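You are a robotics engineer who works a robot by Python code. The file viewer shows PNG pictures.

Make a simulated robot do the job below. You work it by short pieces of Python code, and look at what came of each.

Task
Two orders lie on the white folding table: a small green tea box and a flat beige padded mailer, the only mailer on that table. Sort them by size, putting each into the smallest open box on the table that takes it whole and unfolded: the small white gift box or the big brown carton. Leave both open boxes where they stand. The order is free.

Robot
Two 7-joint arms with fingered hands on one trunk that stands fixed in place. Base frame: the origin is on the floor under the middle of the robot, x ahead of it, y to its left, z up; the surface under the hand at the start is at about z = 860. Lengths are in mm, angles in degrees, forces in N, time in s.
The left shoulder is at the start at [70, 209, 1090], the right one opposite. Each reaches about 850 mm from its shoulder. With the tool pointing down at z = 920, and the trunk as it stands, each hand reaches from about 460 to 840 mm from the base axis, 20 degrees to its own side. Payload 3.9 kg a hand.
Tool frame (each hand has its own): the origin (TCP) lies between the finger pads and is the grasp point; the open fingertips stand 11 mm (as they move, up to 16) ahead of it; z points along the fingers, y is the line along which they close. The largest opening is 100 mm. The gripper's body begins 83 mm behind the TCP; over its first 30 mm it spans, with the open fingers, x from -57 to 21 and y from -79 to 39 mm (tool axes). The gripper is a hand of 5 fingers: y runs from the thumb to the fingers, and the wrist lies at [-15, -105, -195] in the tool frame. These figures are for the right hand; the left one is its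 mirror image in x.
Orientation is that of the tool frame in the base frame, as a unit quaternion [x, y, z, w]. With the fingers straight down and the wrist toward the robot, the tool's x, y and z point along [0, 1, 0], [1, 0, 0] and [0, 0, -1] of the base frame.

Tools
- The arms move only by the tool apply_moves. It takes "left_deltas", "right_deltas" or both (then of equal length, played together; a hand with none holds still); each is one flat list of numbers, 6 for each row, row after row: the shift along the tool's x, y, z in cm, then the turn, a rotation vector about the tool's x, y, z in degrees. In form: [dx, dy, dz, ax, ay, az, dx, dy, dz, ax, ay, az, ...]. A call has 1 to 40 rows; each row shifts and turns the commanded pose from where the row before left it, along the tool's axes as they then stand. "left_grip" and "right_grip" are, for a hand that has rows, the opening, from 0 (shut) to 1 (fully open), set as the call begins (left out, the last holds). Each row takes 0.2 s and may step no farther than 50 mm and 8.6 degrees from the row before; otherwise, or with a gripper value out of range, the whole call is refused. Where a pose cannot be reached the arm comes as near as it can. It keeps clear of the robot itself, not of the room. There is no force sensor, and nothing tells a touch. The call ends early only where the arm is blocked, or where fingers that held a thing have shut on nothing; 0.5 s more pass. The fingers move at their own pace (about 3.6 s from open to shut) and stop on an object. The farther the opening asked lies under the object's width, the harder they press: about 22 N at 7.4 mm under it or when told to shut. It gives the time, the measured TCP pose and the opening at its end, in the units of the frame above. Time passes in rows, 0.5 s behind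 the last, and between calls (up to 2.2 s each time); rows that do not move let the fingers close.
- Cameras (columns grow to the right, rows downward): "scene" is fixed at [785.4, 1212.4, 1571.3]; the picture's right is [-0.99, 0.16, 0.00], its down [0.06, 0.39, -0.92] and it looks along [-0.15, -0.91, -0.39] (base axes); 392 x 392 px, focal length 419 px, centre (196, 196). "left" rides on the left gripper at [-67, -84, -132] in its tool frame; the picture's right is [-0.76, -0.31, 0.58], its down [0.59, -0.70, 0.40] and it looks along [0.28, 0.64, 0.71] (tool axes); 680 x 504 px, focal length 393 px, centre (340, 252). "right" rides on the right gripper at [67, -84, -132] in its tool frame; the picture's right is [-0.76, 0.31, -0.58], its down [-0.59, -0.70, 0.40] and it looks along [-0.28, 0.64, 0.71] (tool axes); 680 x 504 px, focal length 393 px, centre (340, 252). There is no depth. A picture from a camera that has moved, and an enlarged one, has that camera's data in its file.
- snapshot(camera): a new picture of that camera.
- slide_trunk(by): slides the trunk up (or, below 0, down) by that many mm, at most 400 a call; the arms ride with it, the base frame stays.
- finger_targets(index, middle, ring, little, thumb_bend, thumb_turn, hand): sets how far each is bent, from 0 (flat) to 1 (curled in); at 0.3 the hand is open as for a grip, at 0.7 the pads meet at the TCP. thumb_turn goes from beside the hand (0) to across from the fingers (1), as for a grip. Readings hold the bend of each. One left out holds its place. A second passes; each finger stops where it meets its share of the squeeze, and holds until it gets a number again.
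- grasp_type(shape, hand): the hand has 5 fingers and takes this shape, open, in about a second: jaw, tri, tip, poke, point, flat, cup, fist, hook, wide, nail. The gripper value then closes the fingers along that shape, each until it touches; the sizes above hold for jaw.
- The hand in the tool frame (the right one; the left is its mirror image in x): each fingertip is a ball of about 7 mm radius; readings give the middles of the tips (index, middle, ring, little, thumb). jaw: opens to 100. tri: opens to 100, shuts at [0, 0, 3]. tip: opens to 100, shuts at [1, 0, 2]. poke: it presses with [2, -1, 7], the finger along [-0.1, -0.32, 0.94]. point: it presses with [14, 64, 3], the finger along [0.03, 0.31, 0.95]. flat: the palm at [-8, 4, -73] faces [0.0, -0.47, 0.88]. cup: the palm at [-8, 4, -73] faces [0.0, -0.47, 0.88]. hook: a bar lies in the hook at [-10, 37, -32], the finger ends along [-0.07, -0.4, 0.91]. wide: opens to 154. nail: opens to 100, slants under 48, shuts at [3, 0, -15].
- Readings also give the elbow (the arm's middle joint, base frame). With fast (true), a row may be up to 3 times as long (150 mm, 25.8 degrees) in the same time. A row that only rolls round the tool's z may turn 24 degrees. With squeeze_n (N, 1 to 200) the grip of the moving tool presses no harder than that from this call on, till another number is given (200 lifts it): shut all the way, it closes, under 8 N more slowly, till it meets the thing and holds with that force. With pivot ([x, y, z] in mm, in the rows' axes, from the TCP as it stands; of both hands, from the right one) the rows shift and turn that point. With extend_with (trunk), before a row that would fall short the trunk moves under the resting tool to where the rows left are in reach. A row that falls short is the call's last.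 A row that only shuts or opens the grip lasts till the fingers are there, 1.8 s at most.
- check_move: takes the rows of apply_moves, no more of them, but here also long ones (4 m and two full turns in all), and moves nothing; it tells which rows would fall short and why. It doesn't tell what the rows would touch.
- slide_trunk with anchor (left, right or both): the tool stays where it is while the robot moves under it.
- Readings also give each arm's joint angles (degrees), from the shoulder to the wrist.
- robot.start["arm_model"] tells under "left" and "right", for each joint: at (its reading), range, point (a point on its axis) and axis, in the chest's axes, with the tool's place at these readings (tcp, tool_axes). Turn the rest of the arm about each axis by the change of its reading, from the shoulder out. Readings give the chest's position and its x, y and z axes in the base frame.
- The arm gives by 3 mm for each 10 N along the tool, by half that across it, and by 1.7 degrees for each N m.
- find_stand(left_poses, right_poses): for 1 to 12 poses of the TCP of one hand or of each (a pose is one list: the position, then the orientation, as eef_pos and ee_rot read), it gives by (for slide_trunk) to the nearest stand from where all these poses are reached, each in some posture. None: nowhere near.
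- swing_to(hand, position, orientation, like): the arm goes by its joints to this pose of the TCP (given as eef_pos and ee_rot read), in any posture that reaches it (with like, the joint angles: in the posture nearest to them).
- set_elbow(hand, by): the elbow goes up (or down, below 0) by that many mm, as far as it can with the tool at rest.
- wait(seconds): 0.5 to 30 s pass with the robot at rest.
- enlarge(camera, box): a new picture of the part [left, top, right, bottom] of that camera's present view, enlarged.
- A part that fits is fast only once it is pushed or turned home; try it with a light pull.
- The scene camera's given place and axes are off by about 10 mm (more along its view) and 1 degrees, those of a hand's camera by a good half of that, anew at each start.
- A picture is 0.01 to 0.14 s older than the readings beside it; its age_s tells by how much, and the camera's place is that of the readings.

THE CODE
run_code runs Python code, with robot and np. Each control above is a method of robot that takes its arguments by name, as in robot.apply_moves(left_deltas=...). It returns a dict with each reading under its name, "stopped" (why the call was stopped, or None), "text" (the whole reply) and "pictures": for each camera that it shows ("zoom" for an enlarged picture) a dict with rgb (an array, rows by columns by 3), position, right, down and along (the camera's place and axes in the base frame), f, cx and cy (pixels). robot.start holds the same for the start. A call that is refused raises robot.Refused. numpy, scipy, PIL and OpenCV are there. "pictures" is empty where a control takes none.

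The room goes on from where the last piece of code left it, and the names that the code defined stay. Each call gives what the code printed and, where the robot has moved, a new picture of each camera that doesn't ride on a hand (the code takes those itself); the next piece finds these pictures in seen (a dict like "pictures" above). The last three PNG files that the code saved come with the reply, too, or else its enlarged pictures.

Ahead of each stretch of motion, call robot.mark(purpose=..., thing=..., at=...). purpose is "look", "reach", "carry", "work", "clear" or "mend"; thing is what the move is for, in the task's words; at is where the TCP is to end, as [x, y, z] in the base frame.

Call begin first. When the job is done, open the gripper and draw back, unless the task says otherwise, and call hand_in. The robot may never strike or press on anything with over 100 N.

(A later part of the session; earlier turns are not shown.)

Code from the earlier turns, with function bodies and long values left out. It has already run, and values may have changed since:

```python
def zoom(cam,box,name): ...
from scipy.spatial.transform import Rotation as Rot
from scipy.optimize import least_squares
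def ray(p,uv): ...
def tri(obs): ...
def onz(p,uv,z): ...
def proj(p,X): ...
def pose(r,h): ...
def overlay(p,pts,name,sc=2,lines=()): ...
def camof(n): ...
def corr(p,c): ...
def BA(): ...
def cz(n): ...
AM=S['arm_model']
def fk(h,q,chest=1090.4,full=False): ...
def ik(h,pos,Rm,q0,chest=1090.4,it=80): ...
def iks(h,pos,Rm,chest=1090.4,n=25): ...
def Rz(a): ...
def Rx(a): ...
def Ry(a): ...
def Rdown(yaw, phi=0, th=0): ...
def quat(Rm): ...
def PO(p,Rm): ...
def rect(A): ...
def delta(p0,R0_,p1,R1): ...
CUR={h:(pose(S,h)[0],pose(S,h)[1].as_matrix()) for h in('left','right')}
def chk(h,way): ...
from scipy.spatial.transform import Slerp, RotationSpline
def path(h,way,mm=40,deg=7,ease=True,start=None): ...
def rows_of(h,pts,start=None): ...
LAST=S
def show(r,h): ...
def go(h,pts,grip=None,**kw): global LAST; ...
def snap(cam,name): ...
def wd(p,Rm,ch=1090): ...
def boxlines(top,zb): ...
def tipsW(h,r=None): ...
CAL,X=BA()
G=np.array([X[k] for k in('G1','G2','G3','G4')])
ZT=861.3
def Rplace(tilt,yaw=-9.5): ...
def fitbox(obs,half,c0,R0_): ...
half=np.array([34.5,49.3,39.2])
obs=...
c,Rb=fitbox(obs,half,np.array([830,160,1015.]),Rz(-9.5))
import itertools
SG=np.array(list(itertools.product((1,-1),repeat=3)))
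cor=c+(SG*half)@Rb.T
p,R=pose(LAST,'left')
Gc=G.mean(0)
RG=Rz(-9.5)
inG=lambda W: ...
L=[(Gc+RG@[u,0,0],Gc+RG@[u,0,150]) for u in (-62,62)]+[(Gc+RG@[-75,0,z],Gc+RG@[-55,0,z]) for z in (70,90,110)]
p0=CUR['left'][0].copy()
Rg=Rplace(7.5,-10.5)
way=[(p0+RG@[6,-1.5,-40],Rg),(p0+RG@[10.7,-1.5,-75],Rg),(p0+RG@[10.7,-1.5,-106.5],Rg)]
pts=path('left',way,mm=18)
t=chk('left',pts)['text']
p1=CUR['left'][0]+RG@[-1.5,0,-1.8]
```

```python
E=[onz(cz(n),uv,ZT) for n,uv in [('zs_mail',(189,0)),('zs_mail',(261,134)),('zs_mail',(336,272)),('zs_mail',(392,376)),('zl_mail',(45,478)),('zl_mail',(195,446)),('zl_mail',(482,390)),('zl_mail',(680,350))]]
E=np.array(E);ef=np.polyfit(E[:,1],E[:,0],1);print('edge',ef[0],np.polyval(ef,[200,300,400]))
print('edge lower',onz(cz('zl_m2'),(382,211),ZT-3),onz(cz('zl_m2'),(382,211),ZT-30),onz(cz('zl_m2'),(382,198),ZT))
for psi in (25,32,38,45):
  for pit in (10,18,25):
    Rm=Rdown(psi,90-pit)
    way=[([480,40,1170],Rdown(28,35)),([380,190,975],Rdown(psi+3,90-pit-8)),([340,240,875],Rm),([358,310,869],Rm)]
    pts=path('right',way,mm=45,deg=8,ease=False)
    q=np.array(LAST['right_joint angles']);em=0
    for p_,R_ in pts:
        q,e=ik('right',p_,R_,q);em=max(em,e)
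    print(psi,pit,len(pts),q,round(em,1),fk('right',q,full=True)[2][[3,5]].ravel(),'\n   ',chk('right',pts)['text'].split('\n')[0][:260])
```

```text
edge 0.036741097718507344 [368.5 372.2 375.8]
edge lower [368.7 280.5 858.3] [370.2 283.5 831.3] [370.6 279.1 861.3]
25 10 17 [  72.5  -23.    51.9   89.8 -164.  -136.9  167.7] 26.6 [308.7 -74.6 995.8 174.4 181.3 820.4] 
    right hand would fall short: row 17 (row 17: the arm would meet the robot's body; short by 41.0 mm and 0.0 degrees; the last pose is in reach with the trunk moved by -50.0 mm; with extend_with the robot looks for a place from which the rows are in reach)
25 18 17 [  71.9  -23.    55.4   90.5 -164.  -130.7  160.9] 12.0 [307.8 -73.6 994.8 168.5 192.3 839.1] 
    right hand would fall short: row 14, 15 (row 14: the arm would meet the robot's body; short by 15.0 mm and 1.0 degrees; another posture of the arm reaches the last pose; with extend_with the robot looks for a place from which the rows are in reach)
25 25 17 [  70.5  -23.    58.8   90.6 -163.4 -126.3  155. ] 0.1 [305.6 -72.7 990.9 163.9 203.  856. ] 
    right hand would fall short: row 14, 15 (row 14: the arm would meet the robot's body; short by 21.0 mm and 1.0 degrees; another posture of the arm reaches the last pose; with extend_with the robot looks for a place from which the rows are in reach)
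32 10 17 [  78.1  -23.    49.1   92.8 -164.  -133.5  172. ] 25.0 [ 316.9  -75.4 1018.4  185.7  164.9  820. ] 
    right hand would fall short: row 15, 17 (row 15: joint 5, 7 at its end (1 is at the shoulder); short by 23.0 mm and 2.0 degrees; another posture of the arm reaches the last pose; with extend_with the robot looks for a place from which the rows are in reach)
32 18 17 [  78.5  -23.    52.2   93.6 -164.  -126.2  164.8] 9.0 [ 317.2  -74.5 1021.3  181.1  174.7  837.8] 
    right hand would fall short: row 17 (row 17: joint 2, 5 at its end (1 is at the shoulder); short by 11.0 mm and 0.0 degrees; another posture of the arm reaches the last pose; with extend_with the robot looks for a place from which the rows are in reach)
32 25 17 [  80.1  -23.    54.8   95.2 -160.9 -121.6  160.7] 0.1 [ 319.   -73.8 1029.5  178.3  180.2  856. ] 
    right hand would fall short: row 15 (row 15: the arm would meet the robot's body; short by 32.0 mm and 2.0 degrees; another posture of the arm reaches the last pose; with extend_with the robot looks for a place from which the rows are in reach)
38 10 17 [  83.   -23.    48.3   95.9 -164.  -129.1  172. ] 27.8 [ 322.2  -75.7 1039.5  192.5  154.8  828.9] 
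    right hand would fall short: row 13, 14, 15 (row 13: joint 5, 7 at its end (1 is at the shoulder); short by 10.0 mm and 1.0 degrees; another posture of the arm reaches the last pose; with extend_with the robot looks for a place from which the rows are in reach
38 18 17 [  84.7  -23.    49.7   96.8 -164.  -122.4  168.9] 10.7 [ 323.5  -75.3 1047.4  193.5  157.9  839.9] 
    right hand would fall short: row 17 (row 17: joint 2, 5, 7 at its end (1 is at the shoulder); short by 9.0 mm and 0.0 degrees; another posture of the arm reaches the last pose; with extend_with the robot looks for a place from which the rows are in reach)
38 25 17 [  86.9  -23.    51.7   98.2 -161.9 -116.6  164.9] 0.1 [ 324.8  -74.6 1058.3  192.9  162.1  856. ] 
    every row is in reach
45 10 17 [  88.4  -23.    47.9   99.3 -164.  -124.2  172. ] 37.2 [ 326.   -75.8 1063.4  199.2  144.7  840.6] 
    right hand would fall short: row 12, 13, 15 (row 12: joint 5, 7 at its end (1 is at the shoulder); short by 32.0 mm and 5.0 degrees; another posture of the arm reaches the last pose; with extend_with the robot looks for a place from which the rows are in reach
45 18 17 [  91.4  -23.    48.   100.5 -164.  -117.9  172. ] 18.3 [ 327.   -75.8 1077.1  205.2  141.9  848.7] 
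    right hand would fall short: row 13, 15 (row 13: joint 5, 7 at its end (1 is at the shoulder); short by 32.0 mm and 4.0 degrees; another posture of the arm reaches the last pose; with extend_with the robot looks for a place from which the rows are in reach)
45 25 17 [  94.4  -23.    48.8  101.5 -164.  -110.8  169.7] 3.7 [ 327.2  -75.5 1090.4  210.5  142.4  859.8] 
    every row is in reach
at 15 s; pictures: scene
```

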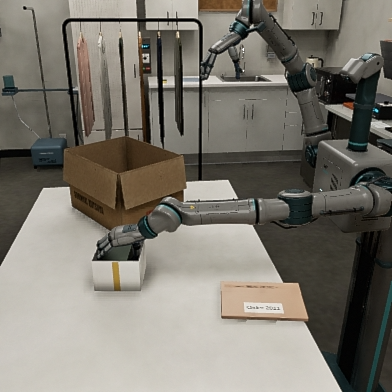

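```python
for ch in (1090,1000):
    Rm=Rdown(40,75)
    s=iks('right',[358,310,869],Rm,chest=ch,n=70)
    print('chest',ch)
    for m,q,el in sorted(s,key=lambda a:(np.sign(a[1][5]),a[1][2])): print(round(m),q,el)
ps=cz('s0')
def ony(p,uv,y):
    o,d=ray(p,uv);return o+d*(y-o[1])/d[1]
for w in (90,110,130):
    print(w,ony(ps,(1050/3,490/3),w),ony(ps,(957/3,425/3),-w),ony(ps,(1028/3,695/3),w),ony(ps,(938/3,610/3),-w))
print('column',ony(ps,(1066/3,725/3),0),ony(ps,(1013/3,1100/3),0))
```

```text
chest 1090
16 [ 56.5  -7.1  65.2  92.3 147.  -95.4 140.2] [ 298.9 -146.2  923.8]
17 [ 54.6  -6.3  66.7  92.3 144.2 -93.3 138.5] [ 294.3 -150.1  916.3]
19 [ 49.2  -4.2  71.   92.3 136.8 -87.4 134. ] [ 279.8 -159.6  896.4]
19 [ 48.5  -3.9  71.6  92.3 135.8 -86.5 133.4] [ 277.5 -160.8  893.7]
8 [-18.  -14.6 124.8  92.3  13.7 -25.2 153.4] [   2.2 -112.3  825.4]
0 [-24.6 -19.5 129.5  92.3 -10.8 -26.  172. ] [-22.7 -91.  842.1]
0 [-24.6 -19.5 129.5  92.3 -10.8 -26.  172. ] [-22.7 -91.  842.1]
0 [ 80.8 -23.   47.6  92.3 -75.8 121.2 -93.9] [ 320.2  -75.9 1029.4]
0 [ 80.8 -23.   47.6  92.3 -75.8 121.2 -93.9] [ 320.2  -75.9 1029.4]
0 [ 80.8 -23.   47.6  92.3 -75.8 121.2 -93.9] [ 320.2  -75.9 1029.4]
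0 [ 80.8 -23.   47.6  92.3 -75.8 121.2 -93.9] [ 320.2  -75.9 1029.4]
0 [ 80.8 -23.   47.6  92.3 -75.8 121.2 -93.9] [ 320.2  -75.9 1029.4]
0 [ 80.8 -23.   47.6  92.3 -75.8 121.2 -93.9] [ 320.2  -75.9 1029.4]
0 [ 80.8 -23.   47.6  92.3 -75.8 121.2 -93.9] [ 320.2  -75.9 1029.4]
0 [ 80.8 -23.   47.6  92.3 -75.8 121.2 -93.9] [ 320.2  -75.9 1029.4]
0 [ 80.8 -23.   47.6  92.3 -75.8 121.2 -93.9] [ 320.2  -75.9 1029.4]
18 [ 51.9  -5.1  68.9  92.3 -92.9  90.2 -97.2] [ 287.2 -155.2  905.9]
19 [ 47.6  -3.7  72.3  92.3 -95.1  85.6 -96.9] [ 274.9 -162.1  890.6]
23 [  21.7   -0.4   93.5   92.3 -109.7   58.   -91.1] [ 178.1 -177.1  823.1]
21 [  11.2   -1.8  102.1   92.3 -118.4   47.2  -85.6] [ 131.8 -170.5  809.6]
19 [   2.7   -4.2  109.    92.3 -128.4   39.   -78.5] [  93.3 -159.7  805.4]
19 [   2.    -4.4  109.5   92.3 -129.4   38.3  -77.8] [  90.  -158.6  805.4]
0 [-22.5 -17.9 128.   92.3 163.9  25.3 -26.7] [-15.2 -98.  836.2]
0 [-22.5 -17.9 128.1  92.3 163.9  25.4 -26.7] [-15.2 -97.9 836.3]
0 [-22.6 -17.9 128.1  92.3 163.7  25.4 -26.5] [-15.4 -97.8 836.4]
4 [-23.5 -18.6 128.7  92.3 160.2  25.6 -24.1] [-18.7 -94.8 838.8]
chest 1000
2 [  97.   -20.9   57.2  104.3 -161.8 -121.4  167.2] [ 330.2  -82.4 1015.8]
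1 [  70.5   -7.7   69.5  104.3  163.3 -100.3  136.1] [ 332.1 -142.4  896. ]
3 [ 68.4  -7.   70.6 104.3 160.9 -98.5 134. ] [ 329.2 -145.7  887. ]
6 [ 66.3  -6.3  71.8 104.3 158.3 -96.4 131.9] [ 325.7 -149.2  877.5]
20 [ 51.2  -2.6  80.6 104.3 142.1 -82.  118.4] [ 290.4 -166.5  816.8]
20 [ 51.2  -2.6  80.7 104.3 142.  -82.  118.4] [ 290.3 -166.5  816.7]
21 [ 47.2  -2.   83.1 104.3 138.1 -78.1 115.3] [ 278.3 -169.1  802.6]
21 [ 26.2  -1.8  96.1 104.3 117.8 -57.1 101.3] [ 199.6 -169.9  743.8]
11 [ -7.5 -11.5 115.2 104.3  76.5 -21.7  94.5] [  46.7 -124.9  723.7]
8 [-14.2 -14.9 118.5 104.3  58.5 -15.1 103.5] [  16.9 -109.6  733. ]
3 [-22.9 -19.7 122.  104.3  11.2  -9.7 140.9] [-17.6 -87.9 751.7]
0 [100.4 -23.   56.  104.3 -62.9 123.3 -94.3] [ 324.4  -73.4 1029.8]
0 [100.4 -23.   56.  104.3 -62.9 123.3 -94.3] [ 324.4  -73.4 1029.8]
0 [100.4 -23.   56.  104.3 -62.9 123.3 -94.3] [ 324.4  -73.4 1029.8]
0 [100.3 -22.9  56.  104.3 -62.9 123.2 -94.4] [ 324.6  -73.7 1029.4]
0 [100.1 -22.8  56.1 104.3 -63.1 123.2 -94.4] [ 324.9  -74.1 1028.8]
0 [100.  -22.8  56.1 104.3 -63.2 123.1 -94.5] [ 325.1  -74.5 1028.2]
1 [ 98.5 -21.8  56.6 104.3 -64.2 122.3 -95.4] [ 327.8  -78.5 1022. ]
2 [ 96.5 -20.6  57.4 104.3 -65.6 121.1 -96.5] [ 331.   -83.8 1013.5]
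4 [ 94.6 -19.5  58.1 104.3 -66.9 119.9 -97.5] [ 333.6  -88.8 1005.4]
21 [  47.9   -2.1   82.7  104.3  -86.    78.8 -108.9] [ 280.3 -168.7  804.8]
21 [  47.3   -2.    83.1  104.3  -86.1   78.2 -108.9] [ 278.4 -169.1  802.7]
21 [  26.7   -1.8   95.8  104.3  -92.5   57.6 -109.2] [ 201.6 -170.1  744.8]
19 [  14.4   -3.9  103.2  104.3  -97.2   44.9 -107.9] [ 147.7 -160.4  725.1]
14 [  -2.8   -9.5  112.9  104.3 -108.6   26.6 -101. ] [  67.8 -134.3  720.1]
11 [  -8.2  -11.9  115.6  104.3 -115.6   21.   -95.5] [  43.3 -123.3  724.5]
3 [ -21.1  -18.7  121.4  104.3 -161.5   10.2  -54.9] [-11.1 -92.4 747.4]
0 [ -21.5  -18.9  121.5  104.3 -164.    10.1  -52.7] [-12.5 -91.5 748.3]
0 [-28.4 -23.  124.  104.3 147.3  10.9 -10.1] [-36.8 -73.4 767.2]
0 [-28.4 -23.  124.  104.3 147.2  10.9 -10. ] [-36.8 -73.4 767.2]
90 [ 119.1   90.  1153.4] [ 141.   -90.  1171.8] [106.5  90.  913.7] [135.7 -90.  937.8]
110 [ 130.9  110.  1160.9] [ 131.1 -110.  1165.6] [118.5 110.  925.4] [ 125.7 -110.   928.1]
130 [ 142.8  130.  1168.3] [ 121.2 -130.  1159.5] [130.6 130.  937.1] [ 115.7 -130.   918.4]
column [ -4.3   0.  814.9] [-25.5   0.  207.1]
at 15 s; pictures: none, as the robot has not moved
```

```python
Cf=[onz(cz('zs_cart'),uv,1101.8) for uv in [(191,64),(27,98)]]
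C0=X['C_right'].copy();av=X['C_near']-C0;av[2]=0;WA=np.linalg.norm(av);av/=WA;bv=np.array([av[1],-av[0],0]);Zv=np.array([0,0,1.])
C0[2]=0;RIM=1101.8;BC=np.stack([av,bv,Zv],1)
inC=lambda W:(np.array(W)-C0)@BC
fromC=lambda c:C0+BC@np.array(c,float)
print(WA,inC(Cf),av,bv);WB=360
def seg(a,b,r,n=5):return [list(np.array(a)+(np.array(b)-np.array(a))*t)+[r] for t in np.linspace(0,1,n)]
def handS(op):
    f=(100-op)/100;Sp=[]
    for x,dy,dz in((6,-10,0),(-11,0,0),(-28,-8,0),(-45,-18,-12)):
        mcp=[x*1.15+3,31+dy*.6,-90];pip=[x,57+dy-22*f,-45+8*f+dz*.5];tip=[x,56-49*f,3+dz*1.5]
        Sp+=seg(mcp,pip,10)+seg(pip,tip,9)+seg(mcp,[x*.7-4,-45,-128],16)
    Sp+=seg([3,-39,-105],[3,-50+10*f,-52],16)+seg([2,-50+10*f,-52],[0,-60+30*f,-20+10*f],11)+seg([0,-60+30*f,-20+10*f],[0,-58+50*f,3],10)
    for t in np.linspace(0,2*np.pi,12,endpoint=False):
        for c in([-15,-55,-128],[-15,-70,-148]):
            Sp.append(list(np.array(c)+30*(np.cos(t)*np.array([1,0,0])+np.sin(t)*np.array([0,.8,-.6])))+[9])
    Sp+=seg([-15,-90,-175],[-15,-105,-195],42,3)+[[67,-90,-139,24]]+seg([67,-88,-137],[15,-65,-142],7)
    return np.array(Sp)
def wall_clear(W,r):
    c=inC(W);d=np.full(len(c),1e9)
    for lo,hi in(([-12,-12,860],[WA+12,4,RIM]),([-12,-12,860],[4,WB+12,RIM]),([WA-4,-12,860],[WA+12,WB+12,RIM]),([-12,WB-4,860],[WA+12,WB+12,RIM])):
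        d=np.minimum(d,np.linalg.norm(np.maximum(0,np.maximum(np.array(lo)-c,c-np.array(hi))),axis=1))
    return d-r
Rm0=Rz(-12.05);Mc0=np.array([460.2,337,867.]);MH=np.array([109.8,75,6])
pg=np.array([360,311,868.]);Rgr=Rdown(40,75)
relR=Rgr.T@Rm0;relp=Rgr.T@(Mc0-pg)
def mcorners(p,R):return np.array(p)+(relp+(SG*MH)@relR.T)@R.T
def place(lam,beta,a,b):
    l,be=np.radians([lam,beta]);e3=np.cos(l)*bv+np.sin(l)*Zv;f=np.sin(l)*bv-np.cos(l)*Zv
    RM=np.stack([np.cos(be)*f-np.sin(be)*av,np.sin(be)*f+np.cos(be)*av,e3],1);R=RM@relR.T
    p=fromC([a,b,0]);p[2]=ZT+4.5-mcorners(p,R)[:,2].min()
    return p,R
H=handS(35)
for lam in(10,18,26):
  for beta in(0,10,20):
    out=[]
    for b in (50,65,80,100):
        p,R=place(lam,beta,135+beta*2,b);out.append(wall_clear(p+H[:,:3]@R.T,H[:,3]).min())
    print(lam,beta,np.array(out),'z',round(p[2]),'wrist',inC(p+R@[-15,-105,-195]),'amax',inC(mcorners(p,R))[:,0].max().round())
```

```text
277.7093851901254 [[   5.2  359.9 1101.8]
 [ 276.9  365.7 1101.8]] [0.8 0.6 0. ] [ 0.6 -0.8  0. ]
10 0 [-5.1 -2.  -2.  -2. ] z 1066 wrist [ -44.2   28.9 1176.3] amax 256.0
10 10 [-3.1 11.9 26.9 43.6] z 1084 wrist [  -0.5   23.8 1222.9] amax 277.0
10 20 [-0.9 12.5 27.1 46.9] z 1095 wrist [  47.9   19.5 1258.4] amax 295.0
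18 0 [-9.6 -9.  -9.  -9. ] z 1060 wrist [ -44.2   14.2 1159.5] amax 256.0
18 10 [-5.5  6.7 20.2 36.6] z 1078 wrist [  -0.5    5.2 1204.5] amax 277.0
18 20 [-5.2  9.3 24.2 43.6] z 1088 wrist [  47.9   -2.5 1238.7] amax 295.0
26 0 [-13.5 -13.5 -13.5 -13.5] z 1051 wrist [ -44.2    1.3 1136.9] amax 256.0
26 10 [-16.   -1.6   4.7  16.5] z 1067 wrist [  -0.5  -11.6 1179.4] amax 277.0
26 20 [-9.9  0.1 13.  32.1] z 1077 wrist [  47.9  -22.4 1211.8] amax 295.0
at 15 s; pictures: none, as the robot has not moved
```

```python
pp,Rp=place(12,10,128,66)
print(pp,Rp,Rot.from_matrix(Rp@Rgr.T).as_rotvec(degrees=True))
sl=lambda t,A=None,B=None:Slerp([0,1],Rot.from_matrix([Rgr if A is None else A,Rp if B is None else B]))(t).as_matrix()
carry=[(pg+[25,-5,70],sl(.1)),([470,190,1130],sl(.45)),([600,0,1340],sl(.8)),(pp+[0,0,270],Rp),(pp,Rp)]
cp=path('right',carry,start=(pg,Rgr),ease=False)
ppre=np.array([340,245,872.])
for q0 in([48.5,-3.9,71.6,92.3,135.8,-86.5,133.4],[25,-1,91,92,105,-60,122],[47.6,-3.7,72.3,92.3,-95.1,85.6,-96.9]):
    q,e=ik('right',ppre,Rgr,q0);print('PRE',q,e,fk('right',q,full=True)[2][[3,5]].ravel())
    qs=np.array(LAST['right_joint angles'])
    for t in np.linspace(0,1,9):
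        T,Rr_,P_,_=fk('right',qs+(q-qs)*t,full=True);print('   sw',T,P_[3],P_[5])
    q,e=ik('right',pg,Rgr,q)
    for i,(p_,R_) in enumerate(cp):
        q,e=ik('right',p_,R_,q)
        if i%2==0 or i==len(cp)-1:print(p_,q,round(e,1),fk('right',q,full=True)[2][3])
```

```text
[ 739.3 -205.5 1082.8] [[ 0.5  0.7  0.5]
 [ 0.5 -0.7  0.4]
 [ 0.7  0.  -0.8]] [ 39.4  70.3 -45.5]
PRE [ 49.1   7.9  69.  106.9 134.2 -90.2 132.4] 0.08344992721279151 [ 281.8 -220.7  893.1  184.5   94.9  820.9]
   sw [ 480.1 -138.7 1389.3] [ 147.5 -277.3 1361. ] [ 378.9 -172.3 1584. ]
   sw [ 489.9  -33.1 1263.6] [ 214.2 -270.1 1334. ] [ 489.7 -124.9 1465.8]
   sw [ 455.5   51.6 1175.5] [ 272.1 -262.9 1290.7] [ 554.2  -79.6 1324.9]
   sw [ 414.2  113.2 1129.5] [ 317.2 -255.8 1233.8] [ 569.6  -37.5 1178.8]
   sw [ 392.7  154.9 1106.8] [ 346.5 -248.7 1167. ] [ 539.3    0.4 1044.2]
   sw [ 394.6  182.9 1079.2] [ 357.8 -241.6 1094.8] [472.4  33.3 934.8]
   sw [ 402.6  204.2 1027.4] [ 350.3 -234.6 1021.8] [381.4  60.4 859.6]
   sw [390.7 224.1 951.8] [ 324.4 -227.6  953.1] [280.8  81.1 822.3]
   sw [340.  244.9 872. ] [ 281.8 -220.7  893.1] [184.5  94.9 820.9]
[373.  309.3 905.7] [ 48.9  -3.9  76.9  96.3 140.9 -86.3 129.5] 0.0 [ 280.9 -160.2  897.8]
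[401.3 295.  978.8] [ 48.3  -4.6  88.7 103.9 152.2 -88.6 121.4] 0.0 [ 282.3 -156.   900.5]
[ 428.7  257.2 1043.5] [ 46.4  -5.1 101.1 111.7 163.2 -93.7 113.9] 0.0 [ 280.  -153.8  898.5]
[ 456.2  211.  1102.7] [ 34.6 -13.6 117.6 116.6 163.9 -92.6  96.1] 0.0 [ 236.9 -115.3  872.8]
[ 485.9  167.4 1162.7] [ 32.9 -23.  128.9 117.2 164.  -94.4  87.7] 13.5 [224.7 -74.8 885.4]
[ 514.3  126.3 1225.2] [ 40.4 -23.  135.6 115.7 164.  -95.8  90.9] 48.1 [252.9 -76.9 908.5]
[ 544.4   82.  1284.5] [ 50.9 -23.  142.7 109.9 164.  -99.2  95.8] 79.8 [285.2 -79.5 945.8]
[ 580.8   28.3 1330.6] [  59.1  -23.   147.   103.8  164.  -105.   100.9] 110.4 [305.1 -81.2 979. ]
[ 624.9  -36.5 1343.7] [  64.2  -23.   147.    97.   164.  -115.4  110.1] 154.4 [ 314.   -81.2 1000.4]
[ 669.7 -102.6 1348.1] [ 71.7  -5.5 147.   85.1 164.  -98.6 116. ] 175.9 [ 348.7 -165.1 1024.7]
[ 714.5 -168.8 1351.3] [ 81.6   0.5 147.   65.8 164.  -87.1 119.3] 193.2 [ 358.8 -195.1 1072.8]
[ 739.3 -205.5 1322.7] [112.7 -10.8 147.    2.  164.  -63.6 119.9] 185.2 [ 318.5 -138.6 1221.7]
[ 739.3 -205.5 1242.7] [106.7 -11.6 147.    2.  164.  -65.7 122.4] 184.9 [ 330.  -135.1 1194.7]
[ 739.3 -205.5 1162.8] [100.4 -11.9 147.    2.  164.  -66.2 124.8] 183.2 [ 339.6 -133.5 1165.2]
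[ 739.3 -205.5 1082.8] [ 93.8 -11.7 147.    2.  164.  -64.8 126.7] 178.3 [ 346.6 -134.3 1133.9]
PRE [ 22.8  12.7  90.2 106.8 104.9 -62.  119. ] 0.00016442291102854856 [ 181.5 -243.   825.2  184.5   95.   820.9]
   sw [ 480.1 -138.7 1389.3] [ 147.5 -277.3 1361. ] [ 378.9 -172.3 1584. ]
   sw [ 503.6  -24.3 1250. ] [ 226.8 -272.2 1325.5] [ 502.9 -121.5 1449.6]
   sw [ 471.4   68.7 1149.6] [ 291.7 -267.3 1267.4] [ 567.3  -72.9 1291.2]
   sw [ 427.   135.8 1096.5] [ 335.8 -262.7 1192. ] [ 572.2  -28.  1133.7]
   sw [ 400.7  179.  1070.4] [ 355.  -258.2 1106.7] [527.3  11.6 998. ]
   sw [ 396.8  204.7 1042.4] [ 347.2 -254.  1019.4] [448.7  44.6 897.7]
   sw [397.9 220.8 994.8] [ 313.2 -250.1  938.6] [355.1  69.9 837.7]
   sw [382.3 233.3 931.7] [ 256.2 -246.4  871.7] [263.   86.8 815.1]
   sw [340. 245. 872.] [ 181.5 -243.   825.2] [184.5  95.  820.9]
[373.  309.3 905.7] [ 23.2  -2.2  95.6  96.3 111.1 -59.7 113.7] 0.0 [ 185.7 -168.1  828. ]
[401.3 295.  978.8] [ 20.   -7.9 104.4 103.9 124.9 -61.4  99.4] 0.0 [ 173.4 -140.6  828.5]
[ 428.7  257.2 1043.5] [ 17.2 -14.1 112.8 111.7 137.7 -67.3  87.2] 0.0 [ 161.9 -111.9  833.3]
[ 456.2  211.  1102.7] [ 17.2 -23.  121.2 116.6 148.6 -76.8  78.6] 0.0 [160.4 -72.7 851.1]
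[ 485.9  167.4 1162.7] [ 32.9 -23.  128.9 117.2 164.  -94.4  87.7] 13.5 [224.7 -74.8 885.4]
[ 514.3  126.3 1225.2] [ 40.4 -23.  135.6 115.7 164.  -95.8  90.9] 48.1 [252.9 -76.9 908.5]
[ 544.4   82.  1284.5] [ 50.9 -23.  142.7 109.9 164.  -99.2  95.8] 79.8 [285.2 -79.5 945.8]
[ 580.8   28.3 1330.6] [  59.1  -23.   147.   103.8  164.  -105.   100.9] 110.4 [305.1 -81.2 979. ]
[ 624.9  -36.5 1343.7] [  64.2  -23.   147.    97.   164.  -115.4  110.1] 154.4 [ 314.   -81.2 1000.4]
[ 669.7 -102.6 1348.1] [ 71.7  -5.5 147.   85.1 164.  -98.6 116. ] 175.9 [ 348.7 -165.1 1024.7]
[ 714.5 -168.8 1351.3] [ 81.6   0.5 147.   65.8 164.  -87.1 119.3] 193.2 [ 358.8 -195.1 1072.8]
[ 739.3 -205.5 1322.7] [112.7 -10.8 147.    2.  164.  -63.6 119.9] 185.2 [ 318.5 -138.6 1221.7]
[ 739.3 -205.5 1242.7] [106.7 -11.6 147.    2.  164.  -65.7 122.4] 184.9 [ 330.  -135.1 1194.7]
[ 739.3 -205.5 1162.8] [100.4 -11.9 147.    2.  164.  -66.2 124.8] 183.2 [ 339.6 -133.5 1165.2]
[ 739.3 -205.5 1082.8] [ 93.8 -11.7 147.    2.  164.  -64.8 126.7] 178.3 [ 346.6 -134.3 1133.9]
PRE [  47.9    8.3   70.   106.9  -99.5   88.8 -100.7] 0.08549415175827585 [ 277.8 -222.8  889.1  184.5   95.   820.8]
   sw [ 480.1 -138.7 1389.3] [ 147.5 -277.3 1361. ] [ 378.9 -172.3 1584. ]
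   sw [ 582.1  -74.4 1269.3] [ 214.8 -270.3 1333.6] [ 490.3 -125.  1465.1]
   sw [ 642.6   -6.7 1133. ] [ 273.  -263.4 1289.6] [ 555.   -79.8 1323.4]
   sw [ 653.8   67.9 1000.4] [ 318.2 -256.5 1231.9] [ 570.   -37.7 1176.7]
   sw [616.2 146.6 893.9] [ 347.1 -249.7 1164.2] [ 539.2    0.2 1041.9]
   sw [542.6 218.1 832.3] [ 357.7 -242.8 1091.2] [471.7  33.2 932.8]
   sw [457.1 265.5 821.4] [ 349.1 -236.1 1017.7] [380.5  60.4 858.2]
   sw [385.8 274.9 845.4] [ 321.9 -229.4  948.8] [280.2  81.1 821.6]
   sw [340.  244.9 872. ] [ 277.8 -222.8  889.1] [184.5  95.  820.8]
[373.  309.3 905.7] [  48.7   -3.8   77.1   96.3  -89.5   86.  -100.7] 0.0 [ 280.1 -160.5  896.9]
[401.3 295.  978.8] [  49.3   -4.6   88.1  103.9  -79.5   89.5 -110.4] 0.0 [ 285.5 -155.8  904.1]
[ 428.7  257.2 1043.5] [  49.7   -4.5   99.5  111.7  -72.    96.3 -121.2] 0.0 [ 290.6 -156.6  910.1]
[ 456.2  211.  1102.7] [  51.1   -6.1  111.9  116.6  -66.5  105.6 -132.5] 0.0 [ 297.6 -150.8  920.8]
[ 485.9  167.4 1162.7] [  55.5  -10.   125.2  116.2  -63.1  115.7 -144. ] 0.0 [ 310.2 -134.7  946.3]
[ 514.3  126.3 1225.2] [  64.   -13.8  138.   111.1  -61.4  125.1 -154.3] 0.0 [ 326.9 -120.5  989.8]
[ 544.4   82.  1284.5] [  77.9  -11.   146.9  101.5  -55.8  134.1 -158.3] 0.0 [ 348.8 -137.7 1056.4]
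[ 580.8   28.3 1330.6] [  93.2    0.1  146.7   88.7  -37.6  135.5 -151.1] 0.1 [ 356.3 -193.  1131.4]
[ 624.9  -36.5 1343.7] [  98.7    7.   147.    77.8  -25.2  130.1 -147.7] 0.0 [ 350.9 -227.9 1158.7]
[ 669.7 -102.6 1348.1] [ 102.4   11.8  147.    65.9  -14.7  120.9 -146.3] 0.0 [ 343.3 -251.6 1176.3]
[ 714.5 -168.8 1351.3] [ 109.6   12.   147.    45.1   -6.6  109.6 -147.5] 0.0 [ 330.4 -252.6 1209.5]
[ 739.3 -205.5 1322.7] [ 125.9    2.   147.     2.     1.9   89.9 -148.2] 6.0 [ 289.2 -202.5 1279.7]
[ 739.3 -205.5 1242.7] [ 120.2    2.2  147.     2.     2.1   90.7 -149.4] 36.3 [ 306.9 -203.4 1257. ]
[ 739.3 -205.5 1162.8] [ 113.8    2.4  147.     2.     3.2   89.2 -149.6] 61.8 [ 324.  -204.5 1229.7]
[ 739.3 -205.5 1082.8] [ 106.8    2.7  147.     2.     5.5   85.3 -148.8] 81.5 [ 339.1 -205.8 1197.6]
at 15 s; pictures: none, as the robot has not moved
```

```python
def ikn(h,pos,Rm,q0,chest=1090.4,steps=3):
    lo,hi=np.array(AM[h]['range']).T
    q,e=ik(h,pos,Rm,q0,chest)
    for _ in range(steps):
        T,Rt_,pts_,axs=fk(h,q,chest,True);J=np.concatenate([np.cross(axs,T-pts_),200*axs],1).T
        n=np.linalg.svd(J)[2][-1];g=1/(q-lo+5)**2-1/(hi-q+5)**2
        q,e=ik(h,pos,Rm,q+n*np.clip(3000*(n@g),-3,3),chest)
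    return q,e
def upat(lam,beta,a,b,z):
    p,R=place(lam,beta,a,b);p[2]=z;return p,R
over=upat(55,15,115,45,1265)
carry=[(pg+[25,-5,70],sl(.1,Rgr,over[1])),([470,180,1150],sl(.5,Rgr,over[1])),([590,0,1265],sl(.8,Rgr,over[1])),over,upat(25,12,125,64,1190),(pp,Rp)]
cp=path('right',carry,start=(pg,Rgr),ease=False)
q,e=ik('right',pg,Rgr,[47.6,-3.7,72.3,92.3,-95.1,85.6,-96.9])
gx=np.array([[a,b,0] for a in np.linspace(-1,1,12) for b in np.linspace(-1,1,9)])
def mgrid(p,R):return np.array(p)+(relp+(gx*MH)@relR.T)@R.T
for i,(p_,R_) in enumerate(cp):
    q,e=ikn('right',p_,R_,q)
    print(p_,q,round(e,1),fk('right',q,full=True)[2][3],round(wall_clear(mgrid(p_,R_),6).min()),round(wall_clear(p_+H[:,:3]@R_.T,H[:,3]).min()))
qs=np.array(LAST['right_joint angles'])
for pm,Rm in(([400,200,1000],Rdown(40,70)),([430,170,1060],Rdown(40,65)),([470,100,1130],Rdown(35,55))):
    q,e=ikn('right',np.array(pm,float),Rm,[80,0,75,110,-70,110,-110],steps=0);print('MID',pm,q,e)
    for t in np.linspace(0,1,9):
        T,Rr_,P_,_=fk('right',qs+(q-qs)*t,full=True);d=np.array(pm)-CUR['right'][0];d/=np.linalg.norm(d)
        print('   sw',T,round(np.linalg.norm(np.cross(T-CUR['right'][0],d))),P_[3],P_[5],round(wall_clear(T+H[:,:3]@Rr_.T,H[:,3]).min()))
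```

```text
[373.  309.4 905.1] [  47.3   -3.7   77.7   95.7  -91.1   84.8 -102.2] 0.0 [ 275.8 -160.9  892.2] 377 483
[386.5 305.5 941.9] [  47.2   -4.4   82.9   98.9  -87.4   85.3 -108.4] 0.0 [ 276.7 -157.3  894. ] 361 475
[399.4 296.7 978. ] [  47.3   -5.3   87.9  102.   -84.2   87.6 -115.2] 0.0 [ 278.  -152.4  896.8] 341 464
[ 411.2  282.2 1012.6] [  48.1   -6.    92.4  105.4  -81.5   91.1 -122. ] 0.0 [ 281.8 -149.2  901.9] 318 449
[ 422.6  263.8 1045.4] [  49.8   -6.4   96.5  108.6  -79.3   95.7 -128.5] 0.0 [ 288.4 -147.3  910.3] 293 431
[ 434.2  242.7 1076.6] [  52.6   -6.6  100.5  111.3  -77.3  101.3 -134.7] 0.0 [ 298.1 -146.8  922.8] 267 408
[ 446.5  219.7 1106.1] [  56.6   -6.3  104.4  113.5  -75.4  107.9 -140.3] 0.1 [ 310.5 -148.4  940.6] 240 384
[ 460.3  195.4 1133.9] [  61.9   -5.4  108.   114.6  -73.3  115.1 -145.1] 0.0 [ 325.  -153.2  964.6] 211 359
[ 476.4  170.4 1159.7] [  68.3   -3.5  111.2  114.8  -70.3  122.1 -148.4] 0.0 [ 339.7 -163.6  994.9] 182 335
[ 493.5  145.  1184.4] [  75.5    0.   113.4  114.6  -65.2  127.1 -149.3] 0.0 [ 351.9 -181.6 1029.6] 153 312
[ 511.1  118.8 1207.9] [  82.3    4.3  114.9  113.8  -58.6  130.  -148.5] 0.0 [ 358.4 -203.2 1064.2] 126 291
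[ 529.5   91.2 1229.2] [  88.3    8.7  115.7  112.3  -51.1  130.5 -146.4] 0.0 [ 359.1 -226.  1094.8] 102 272
[ 548.8   62.1 1247.2] [  93.2   13.2  115.8  110.4  -43.5  129.2 -143.8] 0.0 [ 355.5 -248.4 1119.4] 83 253
[ 569.4   31.2 1260.2] [  96.9   17.5  115.3  108.2  -36.5  126.9 -140.9] 0.0 [ 349.3 -269.7 1137.2] 63 234
[ 590.9   -1.3 1265. ] [  99.4   21.6  114.2  106.1  -30.7  124.  -138.1] 0.0 [ 342.2 -289.7 1147.7] 52 211
[ 612.   -34.5 1265. ] [ 100.1   26.1  113.4  104.8  -25.4  119.2 -135.1] 0.0 [ 334.5 -310.8 1149.6] 56 189
[ 632.8  -67.9 1265. ] [ 100.7   30.1  112.6  103.   -20.5  114.  -132.4] 0.1 [ 326.3 -329.6 1150.3] 74 171
[ 653.5 -101.4 1265. ] [ 101.3   33.6  111.6  100.5  -15.9  108.6 -130.2] 0.0 [ 318.3 -345.1 1151.1] 75 150
[ 674.3 -134.8 1265. ] [ 102.    36.3  110.5   97.1  -11.7  103.4 -128.5] 0.1 [ 311.1 -356.8 1152.5] 69 137
[ 695.7 -167.9 1265. ] [ 103.1   37.9  109.    92.6   -7.9   98.5 -127.3] 0.1 [ 306.  -363.7 1155.3] 63 133
[ 717.6 -195.6 1264.9] [ 105.1   37.1  106.9   85.5   -4.5   96.  -126.8] 0.1 [ 306.3 -359.7 1163. ] 55 134
[ 723.8 -199.4 1258.2] [ 106.1   36.6  107.    81.9    2.1   95.1 -125.2] 0.0 [ 306.1 -357.7 1167.7] 40 132
[ 728.7 -202.4 1242.5] [ 106.1   36.9  106.9   79.6    8.2   94.2 -123. ] 0.0 [ 305.4 -359.  1167.3] 36 120
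[ 732.4 -204.5 1221. ] [ 105.2   37.7  106.8   78.2   14.    93.  -120.4] 0.0 [ 304.4 -362.5 1163.2] 40 103
[ 735.1 -205.4 1196.6] [ 103.8   38.8  106.8   77.4   19.7   91.5 -117.6] 0.0 [ 303.3 -367.1 1156.7] 41 83
[ 737.4 -205.5 1161.5] [ 100.9   40.8  106.7   78.3   24.5   88.7 -113.4] 0.1 [ 300.8 -375.6 1143.6] 31 54
[ 738.8 -205.5 1122.2] [  97.4   43.2  106.1   80.4   28.    85.  -108.6] 0.1 [ 296.7 -385.  1128.2] 21 25
[ 739.3 -205.5 1082.8] [  93.9   45.3  105.3   82.    31.1   80.7 -104.1] 0.1 [ 292.1 -393.2 1113.3] 17 13
MID [400, 200, 1000] [  85.7   15.3   69.7  127.6  -66.4   96.4 -101.1] 0.0010293578083737699
   sw [ 480.1 -138.7 1389.3] 1 [ 147.5 -277.3 1361. ] [ 378.9 -172.3 1584. ] 289
   sw [ 554.1  -57.9 1297.7] 92 [ 193.9 -274.6 1343.8] [ 459.9 -123.4 1487.7] 217
   sw [ 597.2   21.3 1201.6] 154 [ 236.6 -272.1 1318.7] [ 506.7  -77.6 1378.5] 181
   sw [ 606.1   97.5 1113.7] 180 [ 274.4 -269.6 1286.5] [ 518.5  -36.5 1267.5] 199
   sw [ 583.2  165.7 1046.9] 172 [ 305.9 -267.1 1248.1] [ 498.5   -1.9 1165.2] 192
   sw [ 537.6  217.  1008.9] 138 [ 330.2 -264.8 1204.7] [ 452.4   24.7 1080. ] 230
   sw [484.2 241.7 998.3] 93 [ 346.6 -262.5 1157.7] [ 388.3   42.4 1017.5] 281
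   sw [ 436.7  234.6 1002.1] 48 [ 354.5 -260.2 1108.6] [315.2  50.2 980.3] 334
   sw [ 400.  200. 1000.] 0 [ 353.7 -258.1 1058.7] [241.7  47.7 967.8] 374
MID [430, 170, 1060] [  92.7   26.3   79.6  133.5  -44.4   82.9 -100.2] 0.05138602229394688
   sw [ 480.1 -138.7 1389.3] 1 [ 147.5 -277.3 1361. ] [ 378.9 -172.3 1584. ] 289
   sw [ 538.1  -53.4 1305.8] 71 [ 189.  -281.  1344.4] [ 450.4 -128.6 1495.3] 230
   sw [ 566.7   28.3 1224.9] 112 [ 227.1 -284.8 1321.6] [ 490.1  -86.8 1398.6] 211
   sw [ 568.5  102.3 1156.5] 126 [ 260.8 -288.7 1293.1] [ 499.2  -49.1 1303.3] 227
   sw [ 549.6  163.1 1108.1] 118 [ 289.4 -292.7 1259.8] [ 481.5  -17.7 1217.4] 207
   sw [ 518.8  203.8 1081.8] 97 [ 312.2 -296.9 1222.7] [ 443.     5.5 1146.8] 223
   sw [ 485.5  218.8 1072.8] 73 [ 328.6 -301.2 1182.6] [ 390.4   19.4 1094.8] 261
   sw [ 456.   206.2 1070. ] 43 [ 338.3 -305.6 1140.7] [ 330.8   23.1 1062. ] 304
   sw [ 430.  170. 1060.] 0 [ 341.2 -310.2 1098.1] [ 270.2   16.4 1047. ] 333
MID [470, 100, 1130] [  98.7   41.    96.1  136.1   -7.2   71.5 -112.5] 0.002513882582884111
   sw [ 480.1 -138.7 1389.3] 1 [ 147.5 -277.3 1361. ] [ 378.9 -172.3 1584. ] 289
   sw [ 516.5  -43.4 1320.9] 47 [ 184.1 -289.3 1344.2] [ 438.7 -137.  1506.5] 254
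   sw [ 525.2   42.4 1268.7] 73 [ 217.1 -301.4 1322.1] [ 469.4 -102.5 1427.4] 265
   sw [ 518.2  111.1 1235.9] 93 [ 245.6 -313.6 1295.5] [ 474.6  -71.8 1353.8] 267
   sw [ 506.8  157.  1219.1] 109 [ 268.9 -326.  1265.4] [ 459.3  -47.8 1290.7] 239
   sw [ 497.8  177.  1209.5] 114 [ 286.5 -338.4 1232.6] [ 429.3  -32.  1240. ] 234
   sw [ 492.4  171.5 1196.3] 100 [ 298.2 -350.8 1198.2] [ 389.8  -25.3 1201.9] 246
   sw [ 485.8  144.  1170.9] 62 [ 303.9 -363.2 1163.4] [ 345.2  -27.8 1174.6] 268
   sw [ 470.  100. 1130.] 0 [ 303.7 -375.4 1129.2] [ 298.3  -38.4 1155.6] 275
at 15 s; pictures: none, as the robot has not moved
```

```python
p0=CUR['left'][0].copy()
a=[(p0+RG@[0.8,0,8],Rg),(p0+RG@[1.2,0,24],Rg),(p0+RG@[0,0,45],Rg),(p0+RG@[-4,0,72],Rg)]
b=path('left',[([790,175,1075],Rplace(8,-6)),([520,470,1270],Rdown(25,10))],start=a[-1])[1:]
pts=a+b
t=chk('left',pts)['text'];print(len(pts),[wd(*x) for x in pts],t)
print(np.abs(np.array(rows_of('left',pts)).reshape(-1,6)).max(0),np.linalg.norm(np.array(rows_of('left',pts)).reshape(-1,6)[:,:3],axis=1))
if t.startswith('every'):
    robot.mark(purpose='clear',thing='green tea box',at=[520,470,1270])
    r=go('left',pts)
    snap('left','l6');zoom('scene',[85,220,160,295],'zs6')
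    overlay(cz('zs6'),[],'zs6',2,boxlines(G,ZT)[::3]);zoom('right',[60,60,230,210],'zr6')
```

```text
19 [623.1, 623.8, 623.7, 622.2, 602.2, 584.7, 568.8, 555.5, 544.7, 536.1, 529.5, 524.7, 521.4, 519.5, 518.9, 519.4, 521.0, 522.7, 523.6] every row is in reach
left fingertips at the last pose, as now bent (base frame): [[563.0, 484.0, 1274.0], [556.0, 499.0, 1273.0], [550.0, 515.0, 1277.0], [541.0, 528.0, 1294.0], [481.0, 452.0, 1259.0]]
[3.6 1.6 4.4 0.6 1.5 2.9] [0.8 1.6 2.1 2.7 4.6 3.8 3.8 3.8 3.8 3.8 3.8 3.8 3.8 3.8 3.8 3.8 3.8 2.7
 1.1]
t 19.1 stopped None pos [ 519.8  472.2 1269.3] err [-0.2  2.2 -0.7] [ 0.  -0.1  0.1]
 width 72.1 bend [0.41, 0.4, 0.4, 0.4, 0.39, 0.99] tips [[-6.4, 44.2, 3.2], [11.0, 43.7, 3.2], [27.9, 44.8, 1.6], [42.8, 44.9, -16.0], [0.3, -45.1, 2.5]] 
 q [153.7, 65.9, 68.5, 77.9, -62.9, -111.4, 64.3] elbow [142.0, 461.3, 1214.5] chest [1.0, -1.1, 1090.1]
zs6 (392, 392, 3) 2187.8 580.2 -125.4
zr6 (504, 680, 3) 1319.7 995.2 645.1
at 19 s; pictures: scene, l6.png, zs6.png, zr6.png
```

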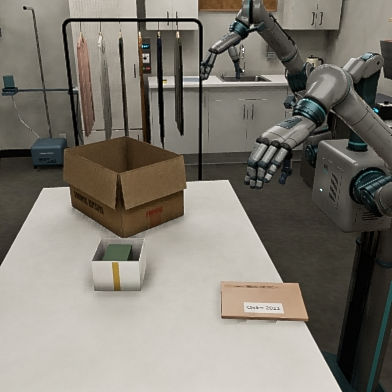

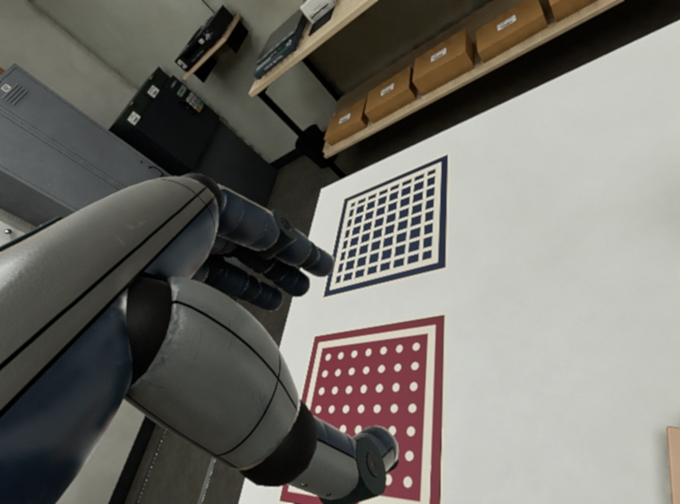

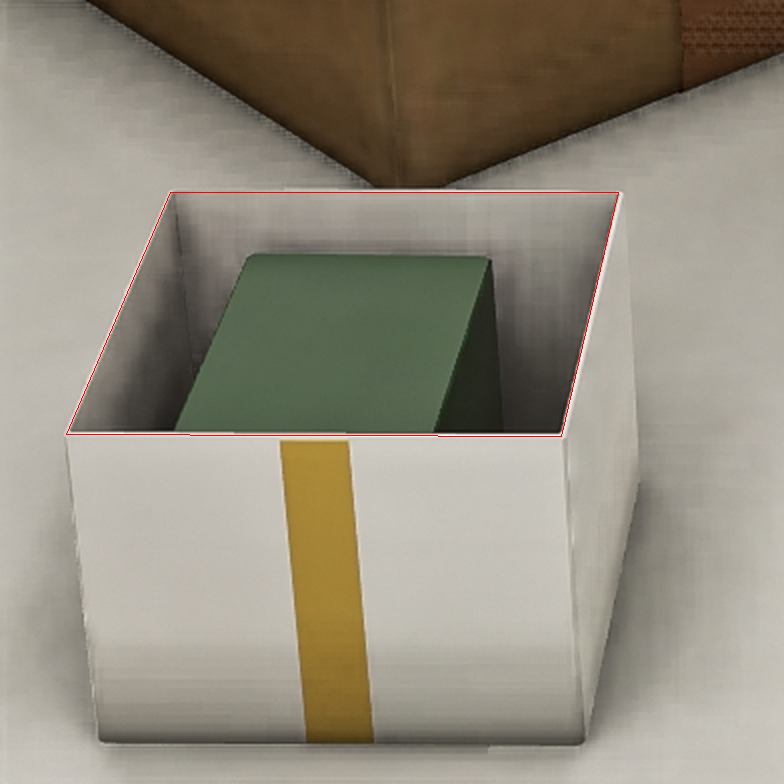

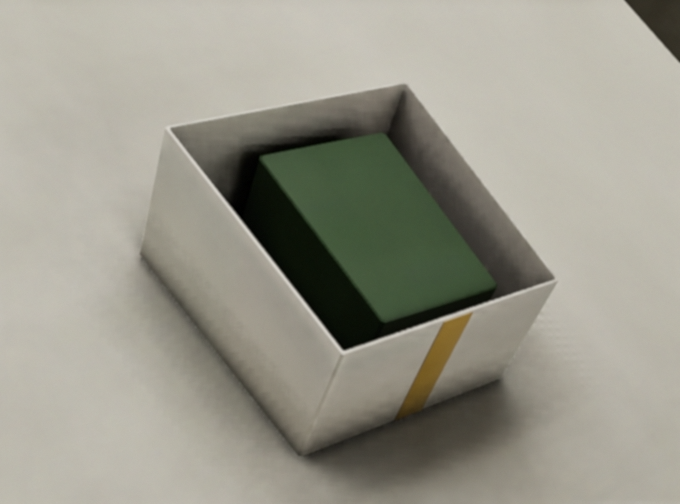

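```python
qs=np.array(LAST['right_joint angles'])
for pm,Rm,q0 in(([400,190,1020],Rdown(40,72),[60,15,90,128,-75,80,-102]),([400,190,1020],Rdown(40,72),[75,15,80,128,-65,90,-102]),([385,205,990],Rdown(40,73),[70,15,80,128,-65,90,-102])):
    q,e=ikn('right',np.array(pm,float),Rm,q0,steps=0);print('MID',pm,q,e)
    for t in np.linspace(0,1,9):
        T,Rr_,P_,_=fk('right',qs+(q-qs)*t,full=True);d=np.array(pm)-CUR['right'][0];d/=np.linalg.norm(d)
        Wd=T+handS(100)[:,:3]@Rr_.T
        print('   sw',T,round(np.linalg.norm(np.cross(T-CUR['right'][0],d))),P_[3],P_[5],round(wall_clear(Wd,H[:,3]).min()),round((Wd[:,2]-H[:,3]).min()))
```

```text
MID [400, 190, 1020] [  61.9   22.4   87.   130.   -68.9   77.9 -110.3] 0.06351896578371279
   sw [ 480.  -137.8 1388.3] 1 [ 147.  -277.8 1361. ] [ 378.8 -171.6 1583. ] 284 1375
   sw [ 554.3  -57.3 1275.9] 97 [ 205.3 -278.7 1336.8] [ 472.8 -122.2 1472. ] 197 1263
   sw [ 587.2   24.  1160.9] 153 [ 256.6 -279.9 1300.2] [ 521.4  -75.2 1348.3] 174 1144
   sw [ 580.1  103.9 1062.1] 168 [ 298.3 -281.2 1253.2] [ 526.8  -33.2 1228.4] 180 1036
   sw [542.3 175.8 996. ] 144 [ 328.4 -282.8 1198.4] [ 496.5    1.4 1125.6] 188 958
   sw [490.  229.1 970.5] 99 [ 345.4 -284.5 1138.3] [ 441.5   26.9 1048.3] 238 920
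   sw [442.3 252.1 980.2] 57 [ 348.7 -286.5 1076.3] [373.9  41.9 999.9] 289 921
   sw [ 412.5  238.1 1005.4] 32 [ 338.1 -288.7 1015.2] [304.8  45.8 978.8] 339 937
   sw [ 399.9  190.  1020. ] 0 [ 314.2 -291.2  958.2] [242.6  38.6 980.2] 366 938
MID [400, 190, 1020] [  76.8   20.5   77.2  130.   -68.1   88.8 -105.1] 0.009954644671185618
   sw [ 480.  -137.8 1388.3] 1 [ 147.  -277.8 1361. ] [ 378.8 -171.6 1583. ] 284 1375
   sw [ 553.5  -58.5 1288.9] 93 [ 197.8 -277.9 1341. ] [ 464.3 -124.3 1481.2] 208 1275
   sw [ 592.3   20.5 1186.1] 153 [ 243.6 -278.2 1311.6] [ 511.4  -79.3 1367.2] 180 1166
   sw [ 595.    97.3 1095.1] 175 [ 282.9 -278.6 1274. ] [ 520.6  -38.9 1253.8] 192 1066
   sw [ 566.4  166.3 1029.9] 161 [ 314.1 -279.1 1229.5] [ 496.6   -5.1 1152.5] 187 990
   sw [518.5 217.8 998.6] 123 [ 336.1 -279.8 1180. ] [ 447.3   20.6 1071.6] 230 948
   sw [467.4 241.1 998.1] 78 [ 348.2 -280.5 1127.3] [ 382.2   36.9 1015.8] 280 939
   sw [ 426.8  230.5 1012.8] 41 [ 349.9 -281.4 1073.3] [311.1  43.  986.1] 332 944
   sw [ 400.  190. 1020.] 0 [ 341.2 -282.4 1020.1] [242.7  38.5 980.1] 366 938
MID [385, 205, 990] [  70.3   16.7   75.   126.1  -76.1   90.4 -106.3] 0.015566994908313784
   sw [ 480.  -137.8 1388.3] 1 [ 147.  -277.8 1361. ] [ 378.8 -171.6 1583. ] 284 1375
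   sw [ 560.2  -61.  1283.1] 103 [ 201.6 -275.7 1339.6] [ 470.3 -122.8 1476.4] 200 1269
   sw [ 603.8   16.5 1171.4] 171 [ 250.6 -273.7 1307.3] [ 521.1  -76.6 1355.2] 164 1153
   sw [ 607.5   94.2 1070.1] 198 [ 291.9 -271.9 1265.6] [ 530.9  -34.9 1233.7] 178 1043
   sw [575.4 166.8 995.8] 184 [ 323.6 -270.1 1216.1] [ 504.6    0.5 1124.7] 183 958
   sw [520.1 223.5 959.2] 139 [ 344.5 -268.5 1161.2] [ 450.4   28.  1037.9] 234 910
   sw [460.6 252.  958.8] 85 [ 353.5 -266.9 1103.1] [379.   46.6 979. ] 290 900
   sw [414.  244.7 977.8] 41 [ 350.3 -265.5 1044.4] [301.6  55.4 949.4] 348 906
   sw [385. 205. 990.] 0 [ 335.1 -264.1  987.5] [228.2  54.  946.3] 386 905
at 19 s; pictures: none, as the robot has not moved
```

```python
robot.mark(purpose='reach',thing='beige padded mailer',at=[360,311,868])
pm=np.array([400,190,1020.]);Rm=Rdown(40,72)
try:
    r=robot.swing_to(hand='right',position=[float(v) for v in pm],orientation=quat(Rm),like=[65,22,85,130,-68.5,80,-109])
    LAST=r;CUR['right']=(pm,Rm);show(r,'right')
    for psi,pit in((40,15),(35,15),(30,15),(40,10),(35,10),(45,12)):
        Rm_=Rdown(psi,90-pit)
        pts=path('right',[([345,225,925],Rm_),([338,250,872],Rm_),(pg,Rm_)])
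        print(psi,pit,len(pts),chk('right',pts)['text'].split('\n')[0])
    snap('right','r1')
except robot.Refused as e: print('refused',e)
```

```text
refused it found no way there; nothing moved
at 19 s; pictures: scene
```

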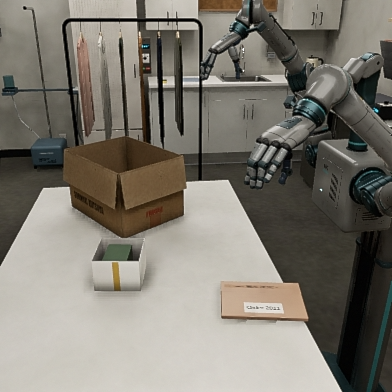

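```python
pm=np.array([430,170,1060.]);Rm=Rdown(40,65)
q,e=ik('right',pm,Rm,[82,26,86,133,-46,76,-104]);print(q,e)
print(np.array([fk('right',qs+(q-qs)*t)[0] for t in np.linspace(0,1,9)]))
try:
    r=robot.swing_to(hand='right',position=[float(v) for v in pm],orientation=quat(Rm),like=[float(v) for v in q])
    LAST=r;CUR['right']=(pm,Rm);show(r,'right')
    for psi,pit in((40,15),(35,15),(30,15),(40,10),(35,10),(45,12)):
        Rm_=Rdown(psi,90-pit)
        pts=path('right',[([345,225,925],Rm_),([338,250,872],Rm_),(pg,Rm_)])
        print(psi,pit,len(pts),chk('right',pts)['text'].split('\n')[0])
    snap('right','r1')
except robot.Refused as e: print('refused',e)
```

```text
[  82.8   27.4   86.5  133.5  -45.1   79.3 -106.7] 0.0007458398712946467
[[ 480.  -137.8 1388.3]
 [ 538.8  -50.5 1297.3]
 [ 564.6   33.6 1210. ]
 [ 561.5  110.1 1138.3]
 [ 538.   172.4 1090.5]
 [ 505.2  213.3 1068.3]
 [ 473.8  226.6 1065.1]
 [ 449.5  210.7 1067.3]
 [ 430.   170.  1060. ]]
t 23.5 stopped None pos [ 429.3  169.1 1059.9] err [-0.7 -0.9 -0.1] [ 0.1  0.  -0.1]
 width 99.9 bend [0.3, 0.3, 0.3, 0.3, 0.3, 0.98] tips [[6.4, 55.0, 0.3], [-10.8, 57.1, 4.2], [-27.5, 57.4, 0.8], [-43.4, 54.0, -21.3], [-0.3, -58.2, 2.7]] 
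 q [99.0, 25.3, 75.8, 133.7, -43.3, 84.8, -96.3] elbow [341.1, -304.9, 1124.4] chest [1.0, -1.2, 1089.7]
40 15 10 every row is in reach
35 15 10 every row is in reach
30 15 10 right hand would fall short: row 5 (row 5: the arm would meet the robot's body; short by 18.0 mm and 2.0 degrees; another posture of the arm reaches the last pose; with extend_with the robot looks for a place from which the rows are in reach)
40 10 10 every row is in reach
35 10 10 every row is in reach
45 12 10 every row is in reach
at 24 s; pictures: scene, r1.png
```

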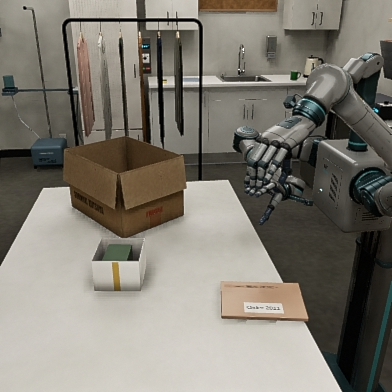

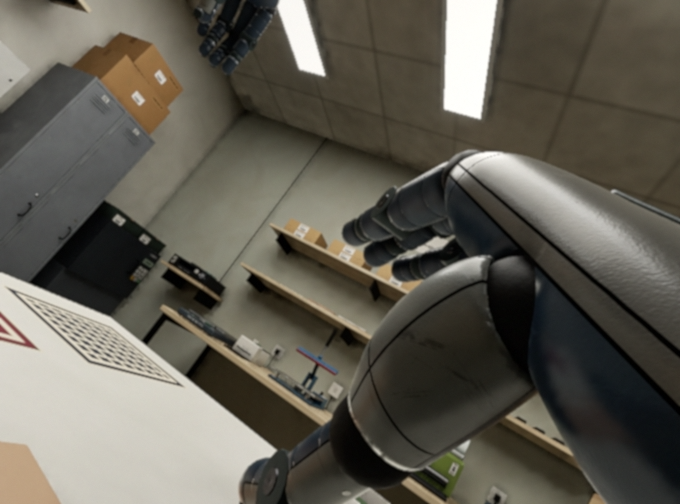

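```python
Rgr=Rdown(38,77)
def tab_clear(W,r):
    dx=np.maximum(0,np.polyval(ef,W[:,1])-W[:,0]);dz=np.maximum(0,W[:,2]-ZT)
    return np.hypot(dx,dz)-r
def mail_clear(W,r):
    c=(W-Mc0)@Rm0
    return np.linalg.norm(np.maximum(0,np.abs(c)-MH),axis=1)-r
pts=path('right',[([352,225,945],Rgr),([338,255,870],Rgr)],mm=35)
Hh=handS(75)
cl=[(round(tab_clear(p_+Hh[:,:3]@R_.T,Hh[:,3]).min()),round(mail_clear(p_+Hh[:,:3]@R_.T,Hh[:,3]).min())) for p_,R_ in pts];print(cl)
t=chk('right',pts+[(pg,Rgr)])['text'];print(t)
if t.startswith('every') and np.min(cl)>12:
    r=go('right',pts,grip=0.5)
    snap('right','r2');overlay(cz('r2'),tipsW('right'),'r2o',2,boxlines(np.array([[*X[k][:2],873] for k in('M1','M2','M3','M4')]),ZT)+[([np.polyval(ef,y),y,ZT],[np.polyval(ef,y+100),y+100,ZT]) for y in (200,300,400,500)])
    zoom('scene',[262,240,342,320],'zs7');overlay(cz('zs7'),tipsW('right'),'zs7',2);print(tipsW('right'))
```

```text
[(138, 161), (120, 143), (95, 119), (70, 94), (45, 69), (26, 48), (24, 37), (27, 38), (28, 34)]
every row is in reach
right fingertips at the last pose, as now bent (base frame): [[366.0, 323.0, 922.0], [380.0, 313.0, 923.0], [387.0, 297.0, 923.0], [380.0, 272.0, 925.0], [352.0, 305.0, 811.0]]
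t 25.8 stopped None pos [338.4 255.7 871.5] err [0.4 0.7 1.5] [-0.  -0.1 -0.1]
 width 50.0 bend [0.5, 0.5, 0.5, 0.5, 0.5, 1.0] tips [[6.3, 31.6, 4.4], [-11.2, 31.6, 3.7], [-27.6, 31.6, 0.9], [-42.8, 34.5, -13.3], [0.2, -32.9, 3.2]] 
 q [67.3, -6.5, 54.1, 102.6, -95.6, 118.0, -105.9] elbow [323.0, -151.7, 963.8] chest [0.2, 0.3, 1090.3]
zs7 (392, 392, 3) 2051.1 -323.4 -215.6
[[343.5 267.7 901.3]
 [353.7 253.5 901.5]
 [361.6 238.9 902.1]
 [360.5 218.8 908.2]
 [334.9 253.2 838.7]]
at 26 s; pictures: scene, r2.png, r2o.png, zs7.png
```

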